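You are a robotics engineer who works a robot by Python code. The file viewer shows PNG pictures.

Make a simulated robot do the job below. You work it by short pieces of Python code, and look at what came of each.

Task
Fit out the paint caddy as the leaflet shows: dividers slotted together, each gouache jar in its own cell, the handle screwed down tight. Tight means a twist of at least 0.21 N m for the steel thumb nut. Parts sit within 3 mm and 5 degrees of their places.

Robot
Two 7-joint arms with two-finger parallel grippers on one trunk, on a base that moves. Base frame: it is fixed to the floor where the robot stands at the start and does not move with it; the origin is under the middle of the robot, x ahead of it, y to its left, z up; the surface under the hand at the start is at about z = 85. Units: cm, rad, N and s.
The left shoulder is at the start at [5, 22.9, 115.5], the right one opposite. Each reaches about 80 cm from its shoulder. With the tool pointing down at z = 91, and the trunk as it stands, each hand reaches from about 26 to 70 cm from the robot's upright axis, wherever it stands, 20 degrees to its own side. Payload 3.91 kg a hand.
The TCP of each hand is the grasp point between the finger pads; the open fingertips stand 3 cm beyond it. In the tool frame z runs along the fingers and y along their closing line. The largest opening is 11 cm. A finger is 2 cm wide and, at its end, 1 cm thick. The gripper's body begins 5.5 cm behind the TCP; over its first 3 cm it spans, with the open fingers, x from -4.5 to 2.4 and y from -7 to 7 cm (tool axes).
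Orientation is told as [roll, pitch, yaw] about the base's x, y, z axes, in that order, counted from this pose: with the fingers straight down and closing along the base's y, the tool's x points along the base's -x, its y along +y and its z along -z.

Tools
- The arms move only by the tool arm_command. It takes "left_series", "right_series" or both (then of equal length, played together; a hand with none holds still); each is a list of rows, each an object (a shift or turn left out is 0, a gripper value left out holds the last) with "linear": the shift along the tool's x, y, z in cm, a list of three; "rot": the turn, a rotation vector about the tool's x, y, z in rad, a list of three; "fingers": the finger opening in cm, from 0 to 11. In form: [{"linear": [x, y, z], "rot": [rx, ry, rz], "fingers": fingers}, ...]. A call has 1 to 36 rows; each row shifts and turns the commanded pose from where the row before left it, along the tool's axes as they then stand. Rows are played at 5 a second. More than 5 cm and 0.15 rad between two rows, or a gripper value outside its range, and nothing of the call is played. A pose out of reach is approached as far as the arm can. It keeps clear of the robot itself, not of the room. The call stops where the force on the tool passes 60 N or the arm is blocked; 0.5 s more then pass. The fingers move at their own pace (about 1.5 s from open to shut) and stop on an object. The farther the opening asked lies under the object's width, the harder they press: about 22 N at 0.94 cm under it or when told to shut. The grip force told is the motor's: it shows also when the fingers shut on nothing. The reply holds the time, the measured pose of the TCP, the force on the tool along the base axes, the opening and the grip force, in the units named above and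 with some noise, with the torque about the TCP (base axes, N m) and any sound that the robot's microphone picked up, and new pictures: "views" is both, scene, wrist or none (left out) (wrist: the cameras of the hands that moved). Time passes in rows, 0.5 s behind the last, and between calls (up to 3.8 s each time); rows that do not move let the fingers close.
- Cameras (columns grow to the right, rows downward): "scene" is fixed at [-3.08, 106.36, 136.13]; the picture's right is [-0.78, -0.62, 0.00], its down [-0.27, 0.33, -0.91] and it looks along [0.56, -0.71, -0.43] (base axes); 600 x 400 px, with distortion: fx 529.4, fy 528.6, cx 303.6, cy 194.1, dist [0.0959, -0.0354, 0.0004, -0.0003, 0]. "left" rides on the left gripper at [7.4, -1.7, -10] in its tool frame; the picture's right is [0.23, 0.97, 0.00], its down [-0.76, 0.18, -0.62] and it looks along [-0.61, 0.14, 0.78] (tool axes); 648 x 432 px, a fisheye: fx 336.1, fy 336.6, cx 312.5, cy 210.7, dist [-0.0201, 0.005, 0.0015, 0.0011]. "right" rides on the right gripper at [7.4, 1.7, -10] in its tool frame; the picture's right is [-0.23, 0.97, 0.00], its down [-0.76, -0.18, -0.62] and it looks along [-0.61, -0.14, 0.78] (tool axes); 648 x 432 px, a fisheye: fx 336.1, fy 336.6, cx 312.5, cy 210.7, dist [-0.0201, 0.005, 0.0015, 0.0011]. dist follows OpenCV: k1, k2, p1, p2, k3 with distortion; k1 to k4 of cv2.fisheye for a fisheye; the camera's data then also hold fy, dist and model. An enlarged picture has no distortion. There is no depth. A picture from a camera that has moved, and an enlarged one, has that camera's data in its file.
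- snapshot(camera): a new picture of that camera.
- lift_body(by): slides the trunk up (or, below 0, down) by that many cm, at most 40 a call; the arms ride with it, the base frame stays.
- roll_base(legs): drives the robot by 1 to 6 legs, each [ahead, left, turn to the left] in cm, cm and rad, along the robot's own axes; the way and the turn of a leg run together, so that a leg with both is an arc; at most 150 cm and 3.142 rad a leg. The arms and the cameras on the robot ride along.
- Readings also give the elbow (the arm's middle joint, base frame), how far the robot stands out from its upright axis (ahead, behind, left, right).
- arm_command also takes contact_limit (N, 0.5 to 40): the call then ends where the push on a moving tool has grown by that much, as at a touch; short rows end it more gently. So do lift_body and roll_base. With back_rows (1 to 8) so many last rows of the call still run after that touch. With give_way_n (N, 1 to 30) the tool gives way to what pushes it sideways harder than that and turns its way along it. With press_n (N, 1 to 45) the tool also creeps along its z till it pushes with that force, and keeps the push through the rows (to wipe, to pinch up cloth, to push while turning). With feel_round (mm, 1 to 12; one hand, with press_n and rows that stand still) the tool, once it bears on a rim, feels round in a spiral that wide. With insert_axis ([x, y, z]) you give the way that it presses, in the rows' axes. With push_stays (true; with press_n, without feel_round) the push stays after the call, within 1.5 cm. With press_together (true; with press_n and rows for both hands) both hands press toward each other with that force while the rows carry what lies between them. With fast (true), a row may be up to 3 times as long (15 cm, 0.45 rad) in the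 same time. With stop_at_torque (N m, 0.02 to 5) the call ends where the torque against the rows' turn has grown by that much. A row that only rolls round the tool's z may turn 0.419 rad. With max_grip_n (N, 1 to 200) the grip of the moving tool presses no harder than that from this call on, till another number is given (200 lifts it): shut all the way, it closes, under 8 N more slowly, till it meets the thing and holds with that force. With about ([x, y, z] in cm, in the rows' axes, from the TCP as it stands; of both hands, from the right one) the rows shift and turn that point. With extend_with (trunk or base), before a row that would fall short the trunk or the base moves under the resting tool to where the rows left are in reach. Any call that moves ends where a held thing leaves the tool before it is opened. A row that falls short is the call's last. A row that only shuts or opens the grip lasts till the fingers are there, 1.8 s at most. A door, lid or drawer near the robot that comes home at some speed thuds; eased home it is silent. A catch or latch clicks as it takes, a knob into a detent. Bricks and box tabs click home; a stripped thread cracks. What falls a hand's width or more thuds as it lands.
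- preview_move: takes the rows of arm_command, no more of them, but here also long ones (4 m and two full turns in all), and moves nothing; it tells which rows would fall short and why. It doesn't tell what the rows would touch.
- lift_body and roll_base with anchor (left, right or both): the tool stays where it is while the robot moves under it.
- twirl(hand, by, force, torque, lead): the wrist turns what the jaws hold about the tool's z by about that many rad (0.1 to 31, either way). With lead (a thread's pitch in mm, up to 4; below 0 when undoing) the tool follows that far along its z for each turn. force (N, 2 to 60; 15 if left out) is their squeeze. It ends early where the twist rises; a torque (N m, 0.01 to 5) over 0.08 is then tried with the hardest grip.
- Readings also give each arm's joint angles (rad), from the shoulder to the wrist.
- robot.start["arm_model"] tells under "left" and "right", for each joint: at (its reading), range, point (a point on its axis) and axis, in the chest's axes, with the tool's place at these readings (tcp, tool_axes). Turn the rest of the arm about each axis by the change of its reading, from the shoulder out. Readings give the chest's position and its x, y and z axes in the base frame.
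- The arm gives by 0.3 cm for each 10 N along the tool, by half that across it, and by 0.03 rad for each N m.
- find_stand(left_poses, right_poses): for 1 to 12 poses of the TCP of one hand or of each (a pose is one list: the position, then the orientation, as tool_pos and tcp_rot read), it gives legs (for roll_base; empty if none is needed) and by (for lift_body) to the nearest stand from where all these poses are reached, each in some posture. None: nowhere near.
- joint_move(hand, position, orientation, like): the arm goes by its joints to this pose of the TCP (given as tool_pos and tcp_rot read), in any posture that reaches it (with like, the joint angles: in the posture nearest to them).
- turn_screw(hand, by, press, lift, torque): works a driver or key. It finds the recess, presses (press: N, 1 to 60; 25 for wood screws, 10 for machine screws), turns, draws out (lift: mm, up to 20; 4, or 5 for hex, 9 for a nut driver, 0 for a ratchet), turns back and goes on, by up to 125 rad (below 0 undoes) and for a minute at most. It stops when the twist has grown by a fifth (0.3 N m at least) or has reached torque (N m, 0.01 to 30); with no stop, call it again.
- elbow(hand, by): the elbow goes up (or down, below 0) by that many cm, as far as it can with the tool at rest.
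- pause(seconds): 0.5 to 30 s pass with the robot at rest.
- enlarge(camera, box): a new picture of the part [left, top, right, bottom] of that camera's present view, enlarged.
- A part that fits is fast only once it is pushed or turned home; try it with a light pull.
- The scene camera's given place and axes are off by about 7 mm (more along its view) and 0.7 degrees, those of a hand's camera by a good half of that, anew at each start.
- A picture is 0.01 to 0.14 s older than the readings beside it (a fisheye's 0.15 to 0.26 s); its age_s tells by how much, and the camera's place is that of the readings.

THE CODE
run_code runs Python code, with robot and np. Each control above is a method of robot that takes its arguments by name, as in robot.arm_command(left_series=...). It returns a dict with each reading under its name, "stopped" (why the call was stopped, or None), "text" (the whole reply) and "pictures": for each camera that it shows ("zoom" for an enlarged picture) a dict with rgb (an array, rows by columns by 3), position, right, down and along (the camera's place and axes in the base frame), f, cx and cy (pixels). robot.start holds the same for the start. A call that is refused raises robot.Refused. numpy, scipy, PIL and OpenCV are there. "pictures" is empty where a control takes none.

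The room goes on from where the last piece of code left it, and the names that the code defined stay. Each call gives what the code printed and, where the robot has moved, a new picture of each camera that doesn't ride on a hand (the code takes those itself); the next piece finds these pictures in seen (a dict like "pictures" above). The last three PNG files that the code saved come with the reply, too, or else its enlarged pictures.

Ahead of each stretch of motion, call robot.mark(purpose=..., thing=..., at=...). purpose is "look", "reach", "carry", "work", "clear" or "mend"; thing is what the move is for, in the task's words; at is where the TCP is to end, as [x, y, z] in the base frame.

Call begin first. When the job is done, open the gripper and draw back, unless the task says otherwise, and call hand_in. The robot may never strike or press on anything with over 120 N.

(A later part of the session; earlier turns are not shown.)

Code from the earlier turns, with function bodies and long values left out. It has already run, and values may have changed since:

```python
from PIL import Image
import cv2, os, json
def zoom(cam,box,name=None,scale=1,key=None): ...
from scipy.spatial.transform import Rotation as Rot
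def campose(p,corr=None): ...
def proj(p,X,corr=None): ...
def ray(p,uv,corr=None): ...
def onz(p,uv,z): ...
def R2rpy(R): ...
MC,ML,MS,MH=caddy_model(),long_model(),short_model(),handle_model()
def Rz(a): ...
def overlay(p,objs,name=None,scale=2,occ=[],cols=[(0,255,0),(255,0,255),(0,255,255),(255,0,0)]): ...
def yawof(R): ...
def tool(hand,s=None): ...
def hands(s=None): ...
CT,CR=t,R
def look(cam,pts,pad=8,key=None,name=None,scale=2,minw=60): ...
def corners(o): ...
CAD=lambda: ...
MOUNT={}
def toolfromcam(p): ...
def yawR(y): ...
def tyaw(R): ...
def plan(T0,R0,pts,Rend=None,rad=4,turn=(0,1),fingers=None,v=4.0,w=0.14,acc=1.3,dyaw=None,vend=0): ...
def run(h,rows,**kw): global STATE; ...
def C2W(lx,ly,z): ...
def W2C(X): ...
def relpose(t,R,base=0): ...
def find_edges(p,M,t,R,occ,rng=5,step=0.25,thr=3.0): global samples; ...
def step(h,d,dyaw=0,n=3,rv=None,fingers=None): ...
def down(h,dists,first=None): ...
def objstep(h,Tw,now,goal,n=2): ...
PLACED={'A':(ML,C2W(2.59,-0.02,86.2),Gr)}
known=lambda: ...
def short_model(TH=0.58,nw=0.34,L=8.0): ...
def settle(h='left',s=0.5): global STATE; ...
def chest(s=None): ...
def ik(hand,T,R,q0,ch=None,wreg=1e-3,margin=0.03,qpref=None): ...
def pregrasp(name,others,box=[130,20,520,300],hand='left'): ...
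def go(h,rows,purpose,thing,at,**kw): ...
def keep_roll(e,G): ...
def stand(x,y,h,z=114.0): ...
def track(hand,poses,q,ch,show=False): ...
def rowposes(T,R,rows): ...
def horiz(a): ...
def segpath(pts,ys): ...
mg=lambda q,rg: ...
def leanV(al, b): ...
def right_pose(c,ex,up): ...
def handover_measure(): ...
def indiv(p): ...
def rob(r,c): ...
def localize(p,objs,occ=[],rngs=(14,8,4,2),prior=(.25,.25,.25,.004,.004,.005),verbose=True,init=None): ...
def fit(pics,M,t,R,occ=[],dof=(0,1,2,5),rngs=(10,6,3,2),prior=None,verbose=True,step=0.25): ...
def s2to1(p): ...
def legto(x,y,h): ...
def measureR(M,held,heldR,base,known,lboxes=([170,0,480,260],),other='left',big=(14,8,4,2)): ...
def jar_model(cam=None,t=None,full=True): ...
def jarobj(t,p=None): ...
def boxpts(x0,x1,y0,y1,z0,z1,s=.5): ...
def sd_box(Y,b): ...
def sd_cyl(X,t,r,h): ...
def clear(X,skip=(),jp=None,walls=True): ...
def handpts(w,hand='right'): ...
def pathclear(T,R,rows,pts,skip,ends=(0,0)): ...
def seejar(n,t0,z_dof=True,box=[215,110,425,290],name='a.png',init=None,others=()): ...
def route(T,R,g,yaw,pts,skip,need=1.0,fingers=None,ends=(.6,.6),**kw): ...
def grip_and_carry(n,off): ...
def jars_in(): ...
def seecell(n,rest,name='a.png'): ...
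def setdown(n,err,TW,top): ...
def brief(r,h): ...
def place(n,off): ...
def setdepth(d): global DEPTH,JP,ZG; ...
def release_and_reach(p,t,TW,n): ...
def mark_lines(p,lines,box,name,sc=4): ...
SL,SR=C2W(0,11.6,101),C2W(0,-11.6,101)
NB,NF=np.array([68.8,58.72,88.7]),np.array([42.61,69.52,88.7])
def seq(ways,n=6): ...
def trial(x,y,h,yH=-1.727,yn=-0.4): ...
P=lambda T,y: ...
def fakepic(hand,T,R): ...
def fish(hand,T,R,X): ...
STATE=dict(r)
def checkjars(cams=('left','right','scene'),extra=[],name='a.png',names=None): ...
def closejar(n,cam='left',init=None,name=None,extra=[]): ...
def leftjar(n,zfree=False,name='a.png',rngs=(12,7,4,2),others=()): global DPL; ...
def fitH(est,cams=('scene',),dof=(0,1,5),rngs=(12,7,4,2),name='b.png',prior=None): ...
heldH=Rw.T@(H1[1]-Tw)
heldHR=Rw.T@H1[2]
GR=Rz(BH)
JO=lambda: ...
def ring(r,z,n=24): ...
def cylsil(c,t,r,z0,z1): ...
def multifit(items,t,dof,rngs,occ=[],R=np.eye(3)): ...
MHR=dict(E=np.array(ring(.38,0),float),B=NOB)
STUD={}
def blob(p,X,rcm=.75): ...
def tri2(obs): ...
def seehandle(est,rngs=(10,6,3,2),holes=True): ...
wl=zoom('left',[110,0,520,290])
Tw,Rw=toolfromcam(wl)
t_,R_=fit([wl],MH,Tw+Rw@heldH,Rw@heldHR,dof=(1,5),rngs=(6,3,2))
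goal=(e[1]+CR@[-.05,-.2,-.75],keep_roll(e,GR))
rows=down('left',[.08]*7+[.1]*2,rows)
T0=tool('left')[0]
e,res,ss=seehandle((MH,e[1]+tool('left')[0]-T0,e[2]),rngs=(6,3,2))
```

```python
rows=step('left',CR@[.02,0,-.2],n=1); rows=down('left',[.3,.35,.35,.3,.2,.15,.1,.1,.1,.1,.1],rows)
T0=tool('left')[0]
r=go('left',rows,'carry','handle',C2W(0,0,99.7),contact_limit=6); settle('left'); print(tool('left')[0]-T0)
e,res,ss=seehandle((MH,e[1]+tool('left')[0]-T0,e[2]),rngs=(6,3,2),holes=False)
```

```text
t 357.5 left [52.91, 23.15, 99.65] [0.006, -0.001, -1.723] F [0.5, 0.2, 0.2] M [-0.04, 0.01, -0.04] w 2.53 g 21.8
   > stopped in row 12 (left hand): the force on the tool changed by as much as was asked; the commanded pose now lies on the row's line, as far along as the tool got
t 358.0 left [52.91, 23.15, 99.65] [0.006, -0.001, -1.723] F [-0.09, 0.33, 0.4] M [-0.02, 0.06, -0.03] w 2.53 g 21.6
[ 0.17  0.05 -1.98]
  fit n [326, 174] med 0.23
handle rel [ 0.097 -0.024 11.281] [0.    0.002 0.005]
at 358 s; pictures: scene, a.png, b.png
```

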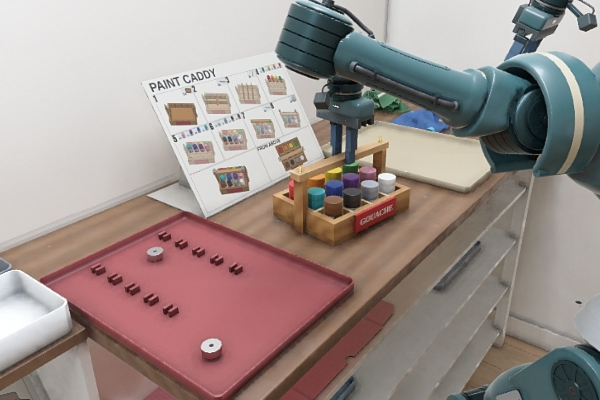

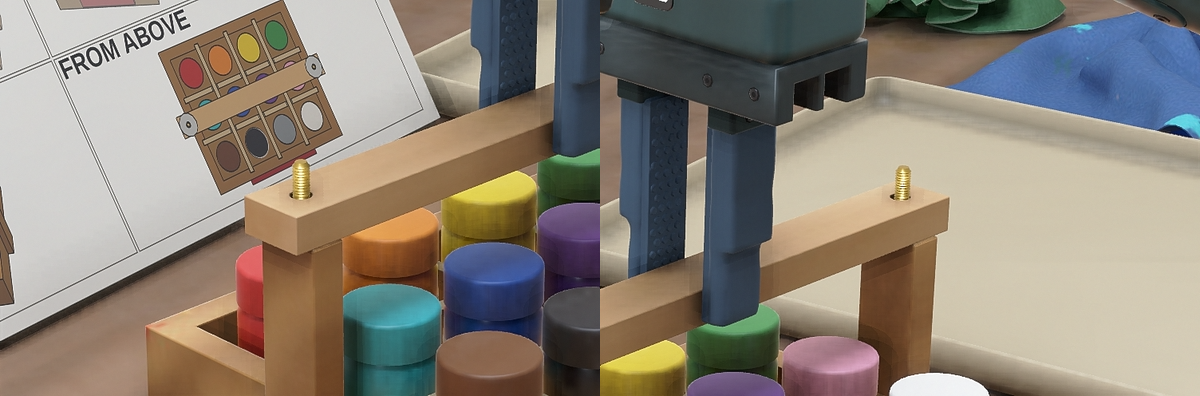

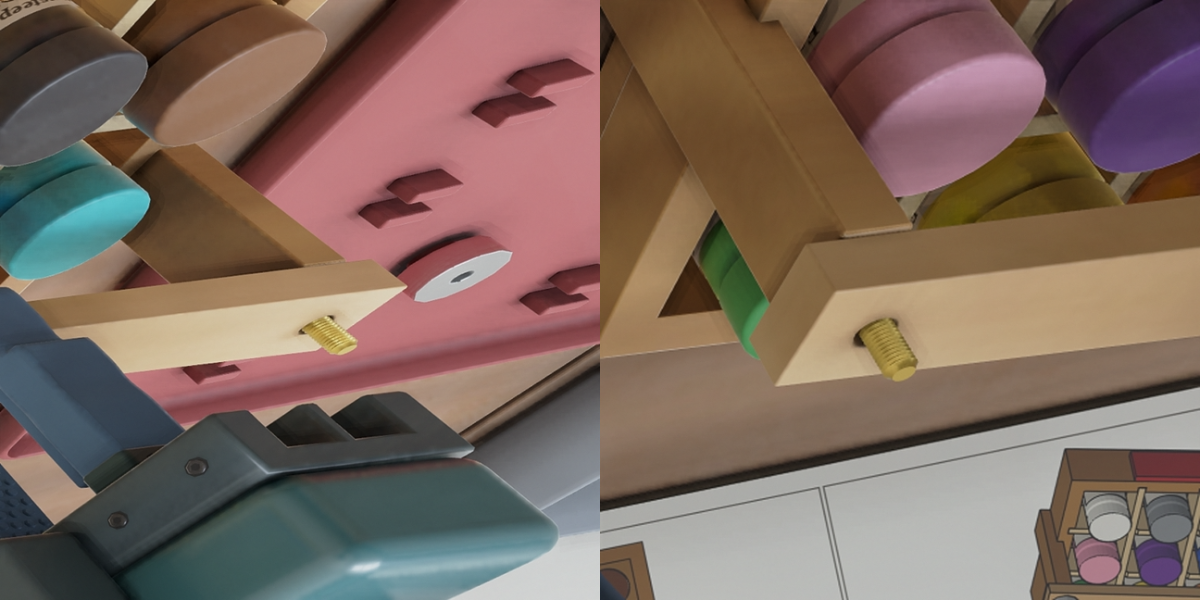

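```python
sp=robot.snapshot(camera='scene')['pictures']['scene']
zlf=zoom('scene',[195,135,320,205],'a.png',1.6)
zz=zoom('scene',[130,40,330,230]); 
print('leaflet foot',[onz(zz,proj(zz,onz(zz,[zz['cx'],zz['cy']],85))[0],85).round(1)])
look('scene',[NB-[0,0,3]],name='b.png',minw=50,scale=1.2); look('right',[NB-[0,0,2.5]],name='c.png',minw=50,scale=1.2)
wl=zoom('left',[110,0,520,290]); wl['hands']=hands(); DPL=localize(wl,known(),occ=JO()+[e],rngs=(10,6,3,2),prior=(.4,.4,.4,.005,.005,.006)); Tw,Rw=toolfromcam(wl); print(Tw)
T,R=tool('left')
def longrows(T,R,ways):
    rows=[]
    for P_,y in ways:
        R1=yawR(y); rows.append({'linear':(R.T@(np.array(P_)-T)).tolist(),'rot':Rot.from_matrix(R.T@R1).as_rotvec().tolist()}); T,R=np.array(P_,float),R1
    return rows
up=lambda p,z:np.r_[p[:2],z]
ways=[(up(T,104),-1.72),(up(SL,104)+[5,5,0],-1.1),(up(NB,97),-.5),(NB,-.5),(up(NB,99),-.5),(up(SL,104),-.5),(SL,-.5),(up(SL,104),-.5),(up(NF,94),-.5),(NF,-.5),(up(NF,94),-.5),(up(SL,104)+[-7,0,0],-.5),(up(SR,104),-.5),(SR,-.5)]
print(robot.preview_move(left_series=longrows(T,R,ways))['text'])
```

```text
leaflet foot [array([64.6, 21.2, 85. ])]
  loc left n 1001 med 0.3 [-0.0857, 0.0071, -0.1469, -0.0002, 0.0012, 0.0009]
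[52.849 23.224 99.711]
every row is in reach
at 358 s; pictures: scene, a.png, b.png, c.png
```

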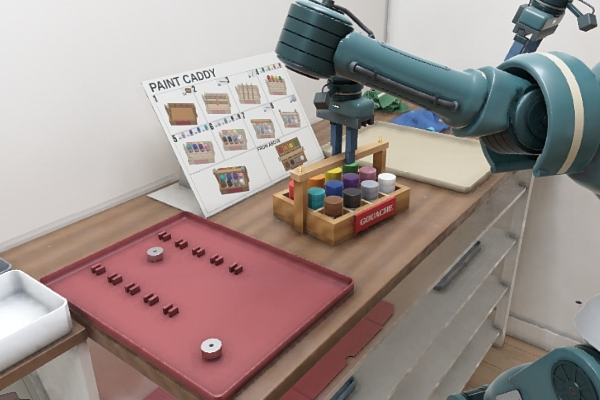

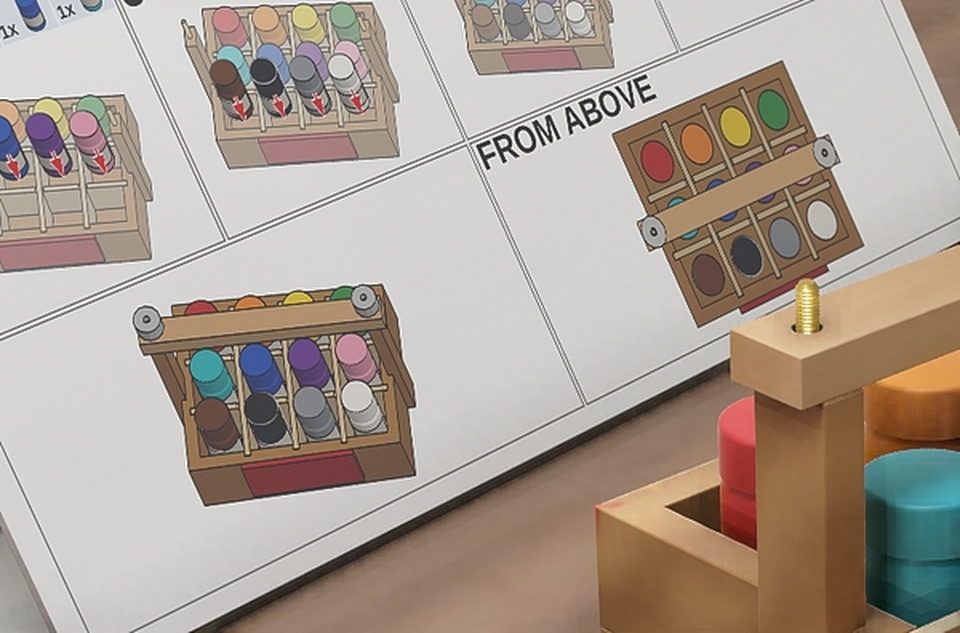

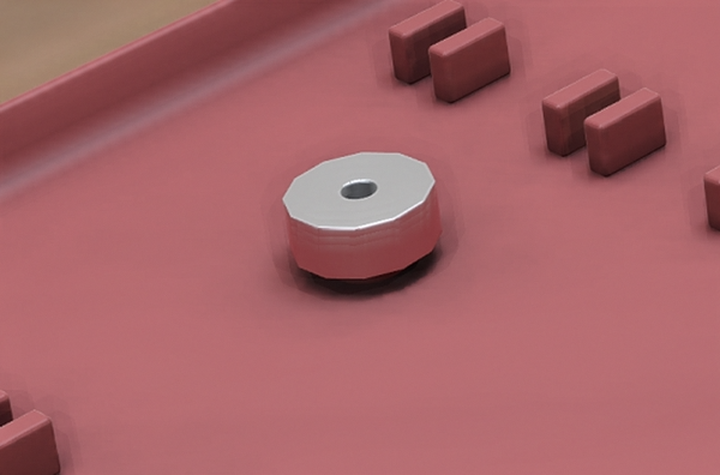

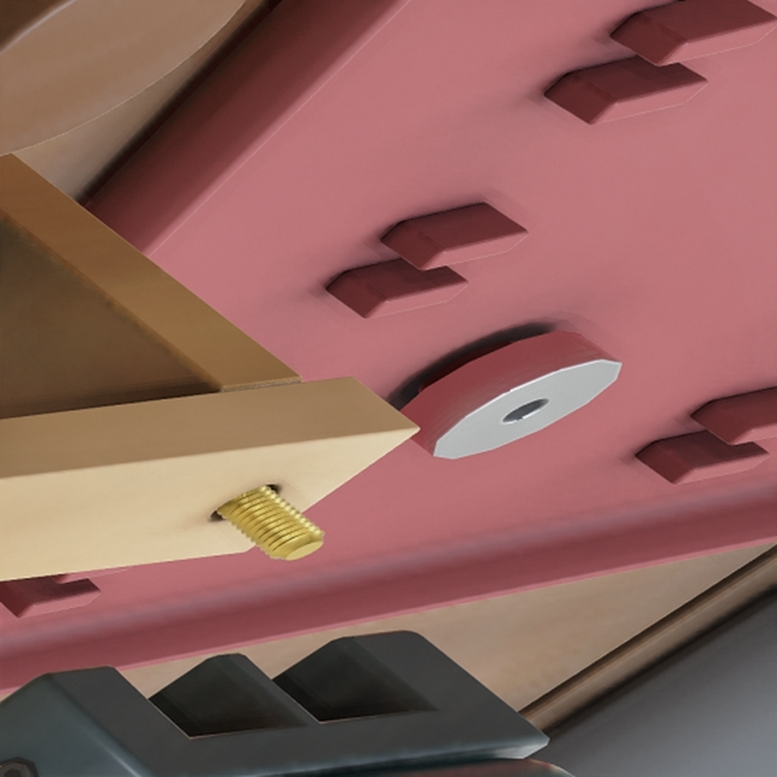

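```python
def px2zoom(z,box_center_uv): pass
def sceneray(uv):
    d=np.array(sp['dist']); K=np.array([[sp['f'],0,sp['cx']],[0,sp['fy'],sp['cy']],[0,0,1]])
    x=cv2.undistortPoints(np.array([[uv]],float),K,d)[0,0]; q=dict(sp); q['cam']='scene'; c,Rc=campose(q); return c,Rc@np.r_[x,1]
def on85(uv): c,d=sceneray(uv); return c+d*(85-c[2])/d[2]
bl,br=on85((206,218)),on85((324,159)); u=(br-bl)/np.linalg.norm(br-bl)
def onside(uv,p0): c,d=sceneray(uv); return c+d*((p0-c)@u)/(d@u)
tl,tr=onside((142,82),bl),onside((279,51),br); print(bl,br,tl,tr)
LEAF=np.array([bl+(br-bl)*a+(tl-bl)*b for a in np.linspace(0,1,40) for b in np.linspace(0,1,30)])
from scipy.spatial import cKDTree; LT=cKDTree(LEAF)
def gon(r,z,n=12):
    a=(np.arange(n+1)+.5)*2*np.pi/n; return [((r*np.cos(a[i]),r*np.sin(a[i]),z),(r*np.cos(a[i+1]),r*np.sin(a[i+1]),z)) for i in range(n)]
NH=1.58
def nutmodel(r=1.42,lower=True,hole=True):
    B=[(-r*np.cos(k)*.93,r*np.cos(k)*.93,-r*np.sin(k)*.93,r*np.sin(k)*.93,.52,NH-.06) for k in (.13,.4,.65,.92,1.17,1.44)]
    return dict(E=np.array(gon(r,NH)+(gon(r,.48) if lower else [])+(ring(.34,NH,12) if hole else []),float),B=np.array(B))
def score(p,M,t,R):
    X,q,n=find_edges(p,M,t,R,[],2); return np.mean(np.abs(((proj(p,X@R.T+t)-q)*n).sum(1))),len(X)
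NUT={}
for nm,P0,fn in (('B',NB,'a.png'),('F',NF,'b.png')):
    z=look('scene',[P0-[0,0,2.7]],minw=50); z['dpose']=np.array([.055,-.13,.04,.001,.0004,0]); best=[]
    for r_ in (1.36,1.40,1.44):
      for y0 in (0,.17,.35):
        M=nutmodel(r_); t1,R1=fit([z],M,np.r_[P0[:2],85.17],Rz(y0),dof=(0,1,5),rngs=(10,6,4,3),verbose=False); best.append((score(z,M,t1,R1),r_,t1,R1))
    best.sort(key=lambda b:b[0][0]); print(nm,[(round(b[0][0],2),b[0][1],b[1],b[2].round(2).tolist(),round(yawof(b[3])%(np.pi/6),3)) for b in best[:4]])
    NUT[nm]=best[0][2:]; overlay(z,[(nutmodel(best[0][1]),)+NUT[nm]],fn,1.5)
```

```text
[73.593 42.507 85.   ] [73.654  1.041 85.   ] [ 88.715  42.529 111.077] [ 88.148   1.062 111.205]
B [(np.float64(0.32), 160, 1.4, [68.81, 58.65, 85.17], np.float64(0.088)), (np.float64(0.32), 159, 1.4, [68.81, 58.65, 85.17], np.float64(0.092)), (np.float64(0.72), 160, 1.4, [68.8, 58.66, 85.17], np.float64(0.345)), (np.float64(0.78), 162, 1.44, [68.81, 58.65, 85.17], np.float64(0.461))]
F [(np.float64(0.21), 239, 1.4, [42.65, 69.42, 85.17], np.float64(0.446)), (np.float64(0.21), 239, 1.4, [42.65, 69.42, 85.17], np.float64(0.444)), (np.float64(0.71), 239, 1.4, [42.65, 69.42, 85.17], np.float64(0.036)), (np.float64(0.77), 159, 1.36, [42.62, 69.45, 85.17], np.float64(0.46))]
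at 358 s; pictures: a.png, b.png
```

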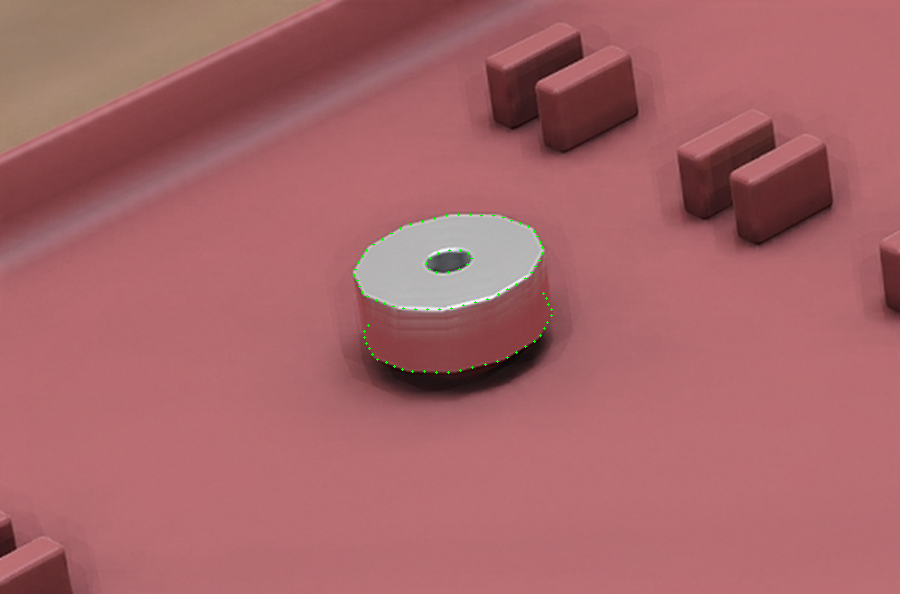

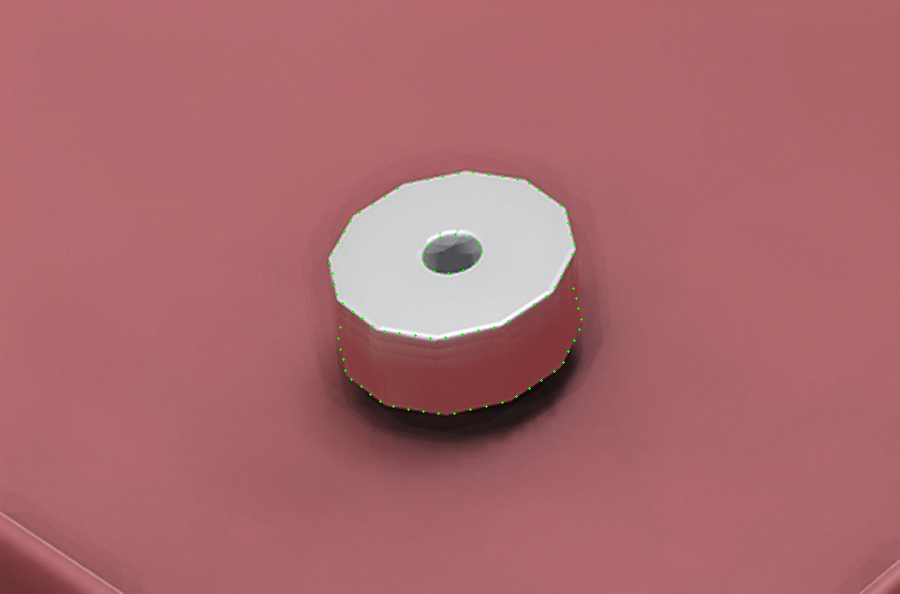

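```python
MN=nutmodel(1.40); HPOSE=(MH,e[1]-[0,0,.06],e[2]); PLACED['H']=HPOSE
clear0=clear
def clear(X,skip=(),jp=None,walls=True):
    d=[clear0(X,skip,jp,walls),LT.query(X)[0].min()]
    if 'H' not in skip: d.append(sd_box((X-HPOSE[1])@HPOSE[2],(-13,13,-1.3,1.3,0,1.4)).min())
    for s in NUTON: 
        if s not in skip: d.append(sd_cyl(X,STUD[s]+[0,0,1.4],1.4,1.6).min())
    return min(d)
NUTON=[]
R=Rz(tyaw(Rw)-tyaw(tool('left')[1]))@tool('left')[1]
g=np.r_[NUT['B'][0][:2],90.7]
rows=plan(Tw,R,[up(Tw,104),np.array([59,38,104.]),up(g,99),g],yawR(-.434),rad=[3.5,8,7],turn=(.15,.8))
c=pathclear(Tw,R,rows,handpts(4.2),(),(.15,0)); print(len(rows),c); assert c>.6
robot.mark(purpose='clear',thing='handle',at=(Tw+[0,0,3]).round(1).tolist())
run('left',[{'fingers':4.2}])
go('left',rows,'reach','thumb nut',g); settle('left')
def nutintool(t0,R0,name='a.png',zprior=.3,rngs=(25,14,8,4,3),dof=(0,1,2,5),M=None):
    a=zoom('left',[240,130,380,270]); a['hands']=hands(); M=M or MN
    t1,R1=fit([a],M,t0,R0,dof=(0,1),rngs=rngs[:2],verbose=False)
    t1,R1=fit([a],M,t1,R1,dof=dof,rngs=rngs[2:],prior=(1,1,zprior,1,1,1))
    Ta,Ra=toolfromcam(a); off=Ra.T@(t1-Ta); dy=(yawof(R1)-tyaw(Ra)+np.pi/12)%(np.pi/6)-np.pi/12
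    print('nut foot in tool',off,'yaw diff',round(dy,3),'tool',Ta,'nut',t1)
    overlay(a,[(M,t1,R1)],name,1.3); return off,dy
off,dy=nutintool(*NUT['B'])
```

```text
17 0.9104708819375195
t 358.6 left [52.92, 23.15, 99.66] [0.006, -0.001, -1.723] F [0.23, 0.36, -0.02] M [0.0, 0.0, -0.01] w 4.24 g 0.0
t 362.5 left [68.71, 58.34, 90.75] [-0.001, -0.002, -0.439] F [0.1, -0.4, -0.6] M [0.02, 0.0, -0.02] w 4.24 g 0.0
t 363.0 left [68.72, 58.37, 90.78] [-0.001, -0.002, -0.439] F [0.2, 0.11, 0.33] M [-0.02, 0.03, -0.02] w 4.24 g 0.1
  fit n [411] med 0.12
nut foot in tool [-0.267  0.132  5.568] yaw diff 0.004 tool [68.672 58.669 91.125] nut [68.972 58.665 85.557]
at 363 s; pictures: scene, a.png
```

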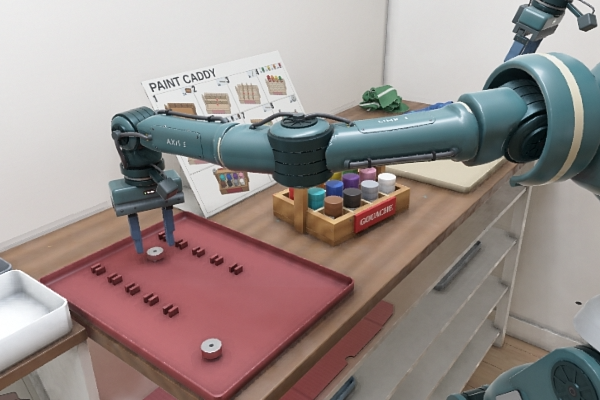

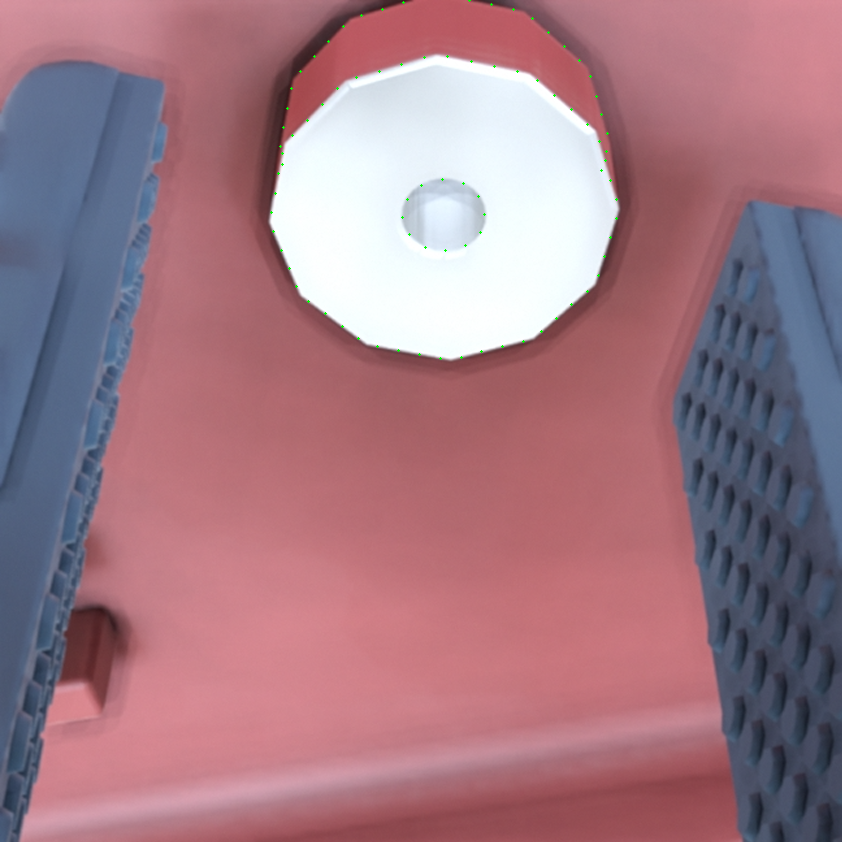

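```python
a=zoom('left',[220,130,400,290]); Ta,Ra=toolfromcam(a); wv=STATE['left_width']
im=cv2.resize(a['rgb'],None,fx=2,fy=2,interpolation=cv2.INTER_CUBIC)
for s in (1,-1):
    for P1,P2 in (((-1,s*wv/2,3.0),(1,s*wv/2,3.0)),((1,s*wv/2,3.0),(1,s*wv/2,0)),((-1,s*wv/2,3.0),(-1,s*wv/2,0))):
        for u_,v_ in (proj(a,np.linspace(P1,P2,16)@Ra.T+Ta)+.5)*2-.5: cv2.circle(im,(int(round(u_)),int(round(v_))),1,(255,255,0),-1)
Image.fromarray(im).save('a.png')
z=look('scene',[Ta+[0,0,-3]],minw=50); z['dpose']=np.array([.055,-.13,.04,.001,.0004,0]); Ts=NUT['B'][0]-Ra@off
im=cv2.resize(z['rgb'],None,fx=2,fy=2,interpolation=cv2.INTER_CUBIC)
for s in (1,-1):
    for P1,P2 in (((-1,s*wv/2,3.0),(1,s*wv/2,3.0)),((1,s*wv/2,3.0),(1,s*wv/2,0)),((-1,s*wv/2,3.0),(-1,s*wv/2,0))):
        for u_,v_ in (proj(z,np.linspace(P1,P2,16)@Ra.T+Ts)+.5)*2-.5: cv2.circle(im,(int(round(u_)),int(round(v_))),1,(255,255,0),-1)
Image.fromarray(im).save('b.png')
```

```text
at 363 s; pictures: a.png, b.png
```

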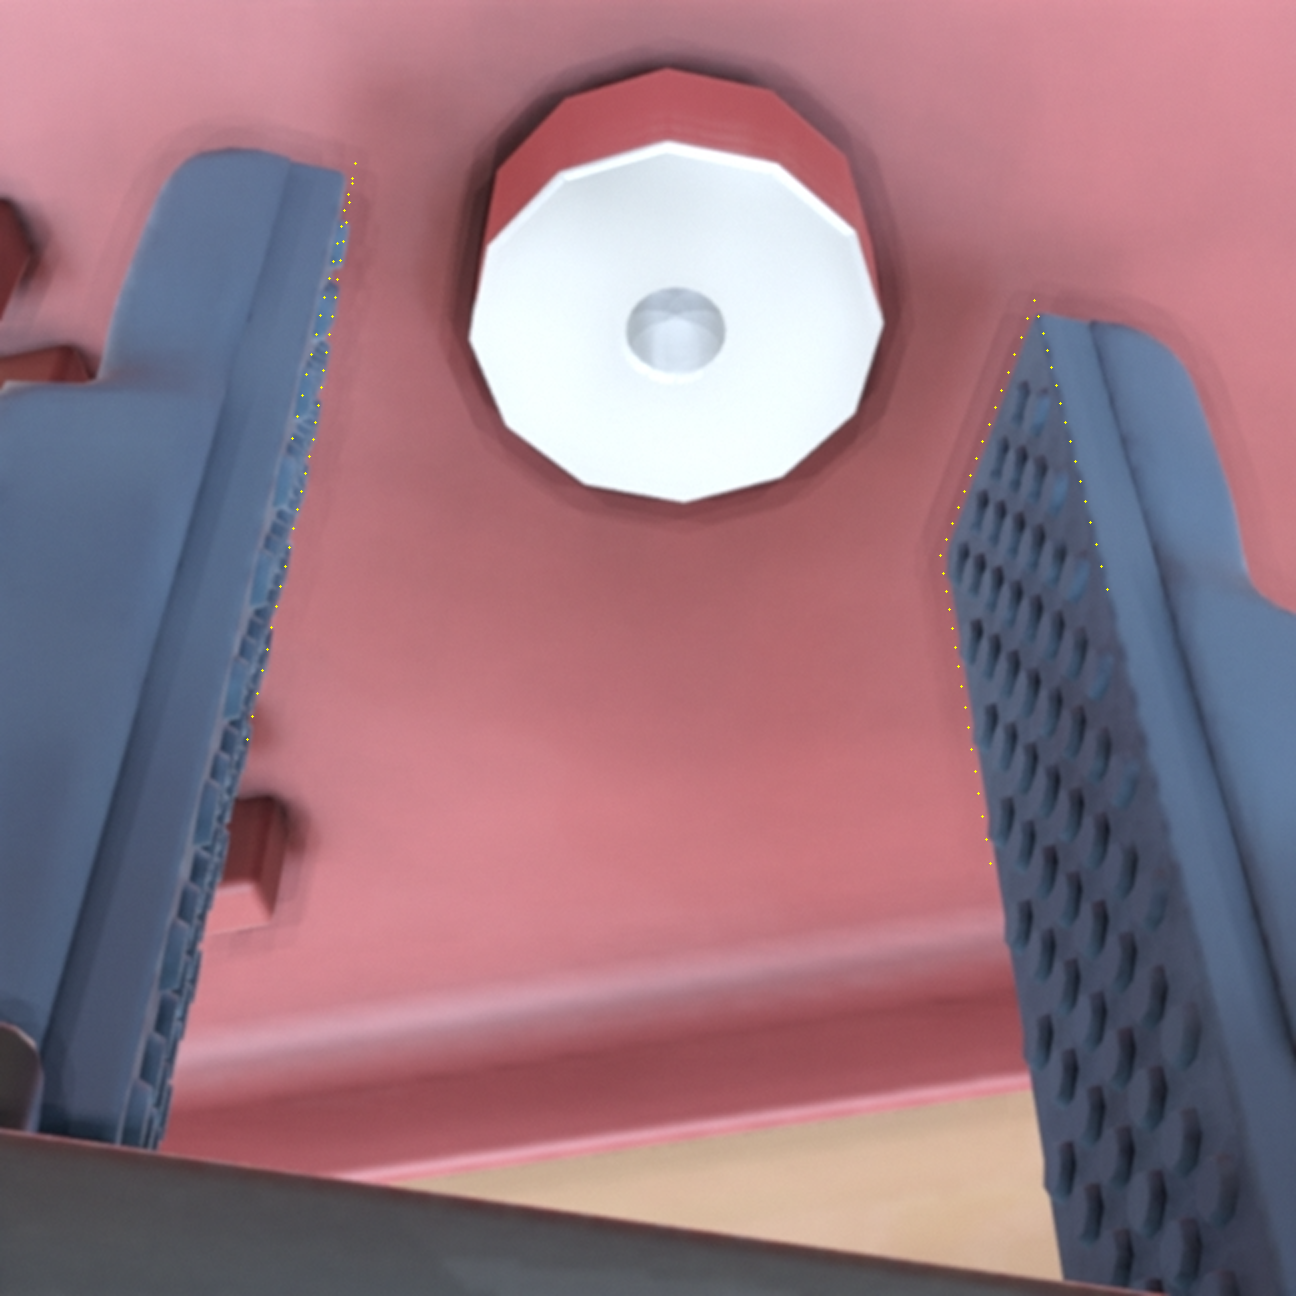

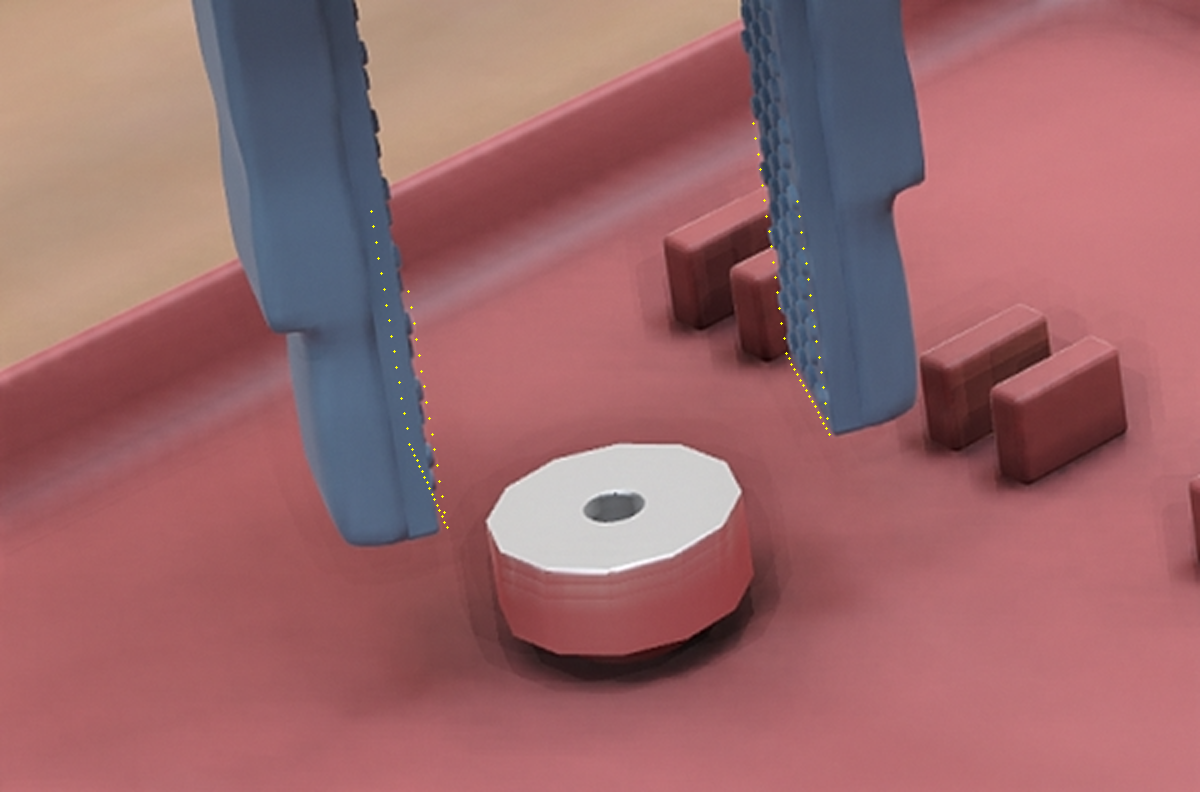

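```python
MOUNT['left']=(MOUNT['left'][0]-np.array([-.15,0,.15]),MOUNT['left'][1])
off,dy=nutintool(*NUT['B'],name=None)
d=off-[0,0,3.42]
rows=[{'linear':[d[0]*.8,d[1]*.8,.45]}]+[{'linear':[0,0,(d[2]-.45)*k]} for k in (.35,.35,.2,.1)]
r=go('left',rows,'reach','thumb nut',np.r_[NUT['B'][0][:2],88.6],contact_limit=3); assert not r['stopped']; settle('left')
off,dy=nutintool(NUT['B'][0]+[.15,0,.35],NUT['B'][1])
def fingercheck(cam,tn,off,name,dp):
    z=look(cam,[tn+[0,0,1]],minw=50); z['dpose']=np.array(dp); Ra=tool('left')[1]; wv=STATE['left_width']+.1; Ts=tn-Ra@off
    im=overlay(z,[(MN,tn,NUT['B'][1])],None,2)
    for s in (1,-1):
        for P1,P2 in (((-.96,s*wv/2,3.0),(.96,s*wv/2,3.0)),((.96,s*wv/2,3.0),(.96,s*wv/2,0)),((-.96,s*wv/2,3.0),(-.96,s*wv/2,0))):
            for u_,v_ in (proj(z,np.linspace(P1,P2,16)@Ra.T+Ts)+.5)*2-.5: cv2.circle(im,(int(round(u_)),int(round(v_))),1,(255,255,0),-1)
    Image.fromarray(im).save(name)
fingercheck('scene',NUT['B'][0],off,'b.png',[.055,-.13,.04,.001,.0004,0])
```

```text
fit n [411] med 0.1
nut foot in tool [-0.118  0.132  5.42 ] yaw diff 0.005 tool [68.808 58.606 90.976] nut [68.974 58.664 85.556]
t 364.4 left [69.09, 58.39, 88.9] [-0.001, -0.002, -0.439] F [0.4, 0.7, -0.3] M [-0.01, -0.01, -0.01] w 4.24 g 0.1
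t 364.9 left [69.09, 58.39, 88.9] [-0.001, -0.002, -0.439] F [-0.36, -0.19, 0.25] M [0.0, -0.02, 0.03] w 4.24 g 0.0
  fit n [495] med 0.09
nut foot in tool [0.162 0.106 3.4  ] yaw diff 0.005 tool [68.951 58.569 88.744] nut [68.848 58.72  85.343]
at 365 s; pictures: scene, a.png, b.png
```

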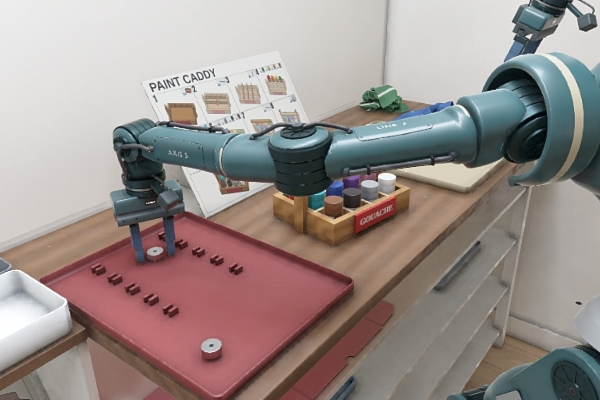

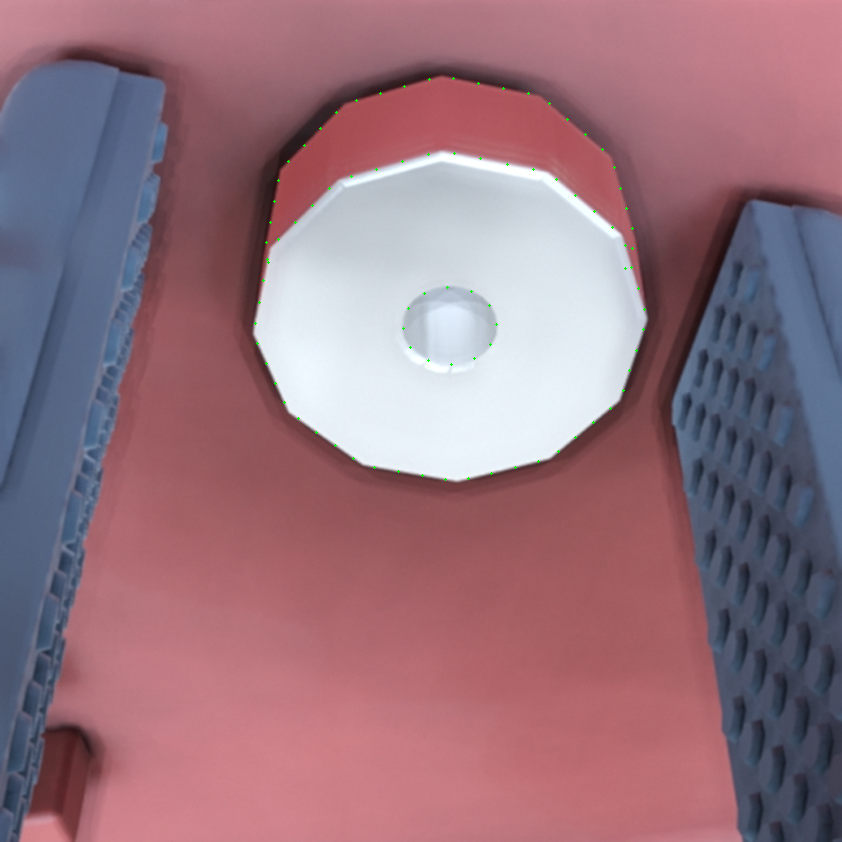

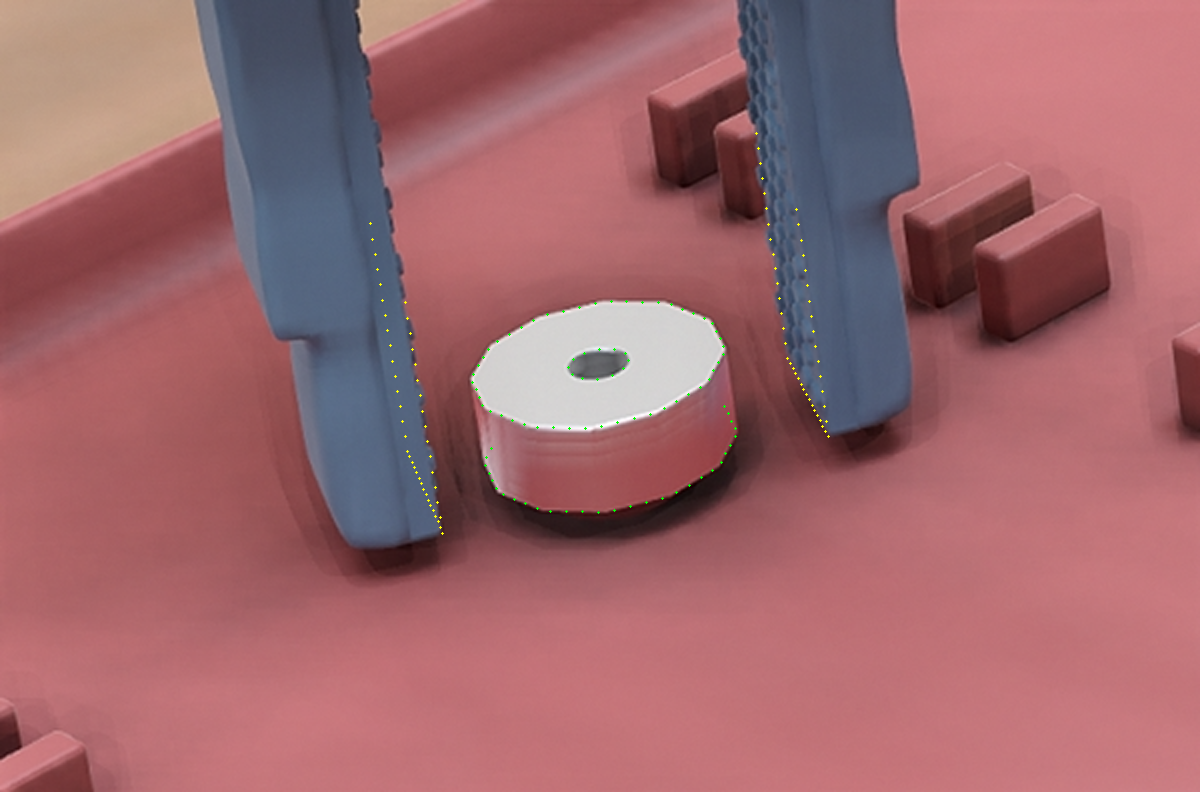

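```python
run('left',[{'linear':[.11,.07,0],'fingers':3.3}]); settle('left')
off,dy=nutintool(NUT['B'][0]+[.05,.05,.17],NUT['B'][1],name=None)
rows=[{'fingers':0.0}]
if abs(off[0])>.05: rows=[{'linear':[float(off[0]*.7),0,0]}]+rows
run('left',rows); settle('left')
off,dy=nutintool(NUT['B'][0]+[.05,.05,.17],NUT['B'][1])
```

```text
t 365.7 left [68.97, 58.45, 88.93] [-0.001, 0.002, -0.44] F [-1.1, 0.4, 0.1] M [0.03, 0.0, 0.03] w 3.3 g 0.1
t 366.2 left [68.97, 58.45, 88.93] [-0.001, 0.002, -0.44] F [0.17, 0.11, 0.19] M [0.01, 0.01, 0.02] w 3.3 g 0.0
  fit n [491] med 0.1
nut foot in tool [0.012 0.008 3.428] yaw diff 0.006 tool [68.871 58.65  88.79 ] nut [68.857 58.672 85.363]
t 366.8 left [68.98, 58.45, 88.93] [-0.001, 0.002, -0.44] F [0.09, 0.2, -0.06] M [0.05, 0.0, 0.0] w 2.72 g 21.9
t 367.3 left [68.98, 58.45, 88.93] [0.001, 0.002, -0.44] F [0.33, -0.16, -0.57] M [0.01, 0.03, 0.01] w 2.72 g 21.7
  fit n [427] med 0.13
nut foot in tool [0.015 0.009 3.429] yaw diff 0.003 tool [68.872 58.651 88.791] nut [68.856 58.674 85.362]
at 367 s; pictures: scene, a.png
```

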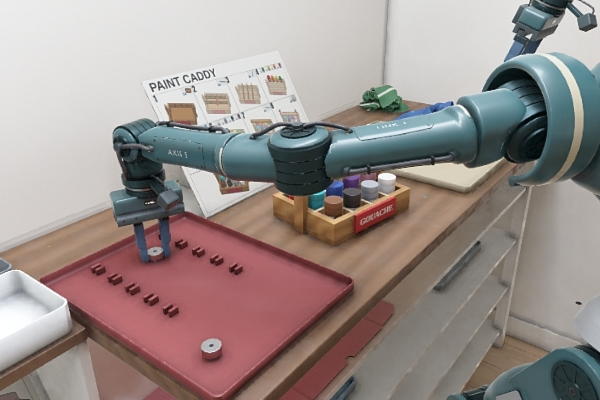

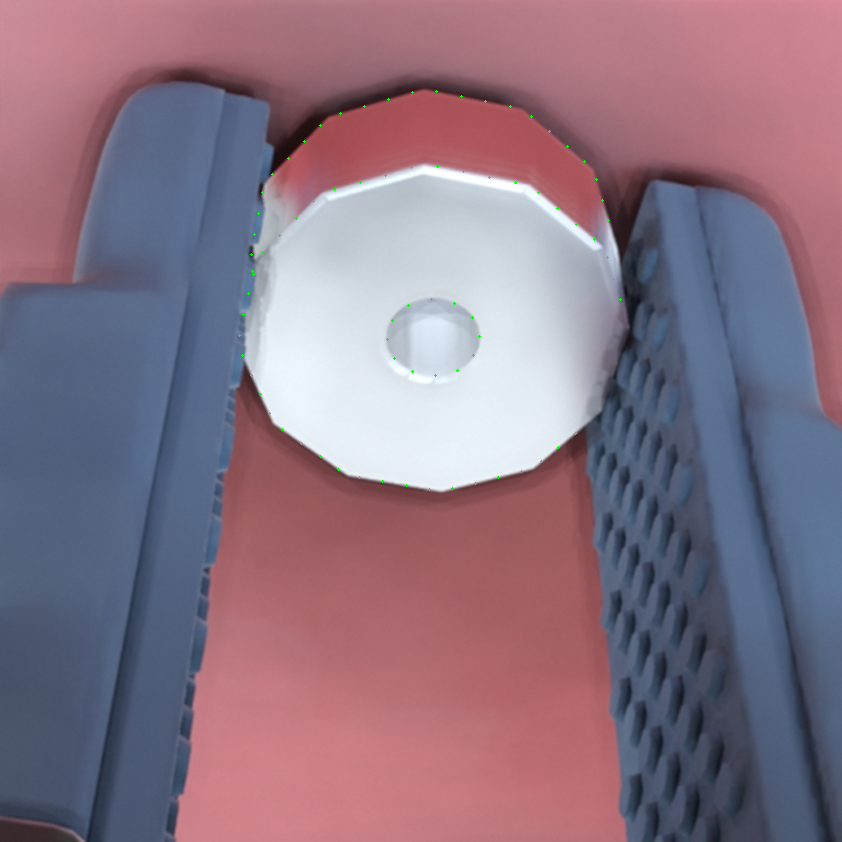

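```python
heldN=off.copy()
def carrynut(frm,sgn,yaw,via=()):
    T=frm-tool('left')[1]@heldN; R=tool('left')[1]
    g=STUD[sgn]+[0,0,2.7+.8+heldN[2]]
    pts=np.vstack([handpts(2.75),boxpts(-1.2,1.2,-1.2,1.2,1.8,3.45,.4)])
    ways=[up(T,97)]+list(via)+[g+[0,0,1.2],g] if not via else [up(T,94)]+list(via)+[g+[0,0,1.2],g]
    for rad in ([7,6,1.2,1.2],):
        rows=plan(T,R,ways,yawR(yaw),rad=([7]+[8]*len(via)+[2.5]),turn=(.15,.8),acc=.9)
        c=pathclear(T,R,rows,pts,(),(0,.3)); print(len(rows),c)
    return rows,g,c
rows,g,c=carrynut(NUT['B'][0],1,-.434,via=[np.r_[STUD[1][:2]+[5,8.5],104.5]])
assert c>.9
go('left',rows,'carry','thumb nut',g); settle('left')
off,dy=nutintool(tool('left')[0]+[0,0,-3.5],Rz(tyaw(tool('left')[1])),name='a.png')
look('scene',[STUD[1]+[0,0,3.5]],minw=60,name='b.png',scale=1.5); look('right',[STUD[1]+[0,0,3.5]],minw=70,name='c.png',scale=1.3);
```

```text
13 1.5763893142475942
t 370.3 left [54.6, 34.76, 103.29] [0.002, -0.004, -0.43] F [0.5, -0.1, -0.4] M [0.03, 0.01, 0.01] w 2.69 g 21.3
t 370.8 left [54.63, 34.78, 103.32] [0.002, -0.005, -0.432] F [-0.16, 0.47, -0.48] M [0.0, 0.04, 0.02] w 2.69 g 21.7
  fit n [398] med 0.27
nut foot in tool [0.012 0.008 3.428] yaw diff 0.005 tool [ 54.651  34.967 103.304] nut [54.655 34.981 99.876]
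at 371 s; pictures: scene, a.png, b.png, c.png
```

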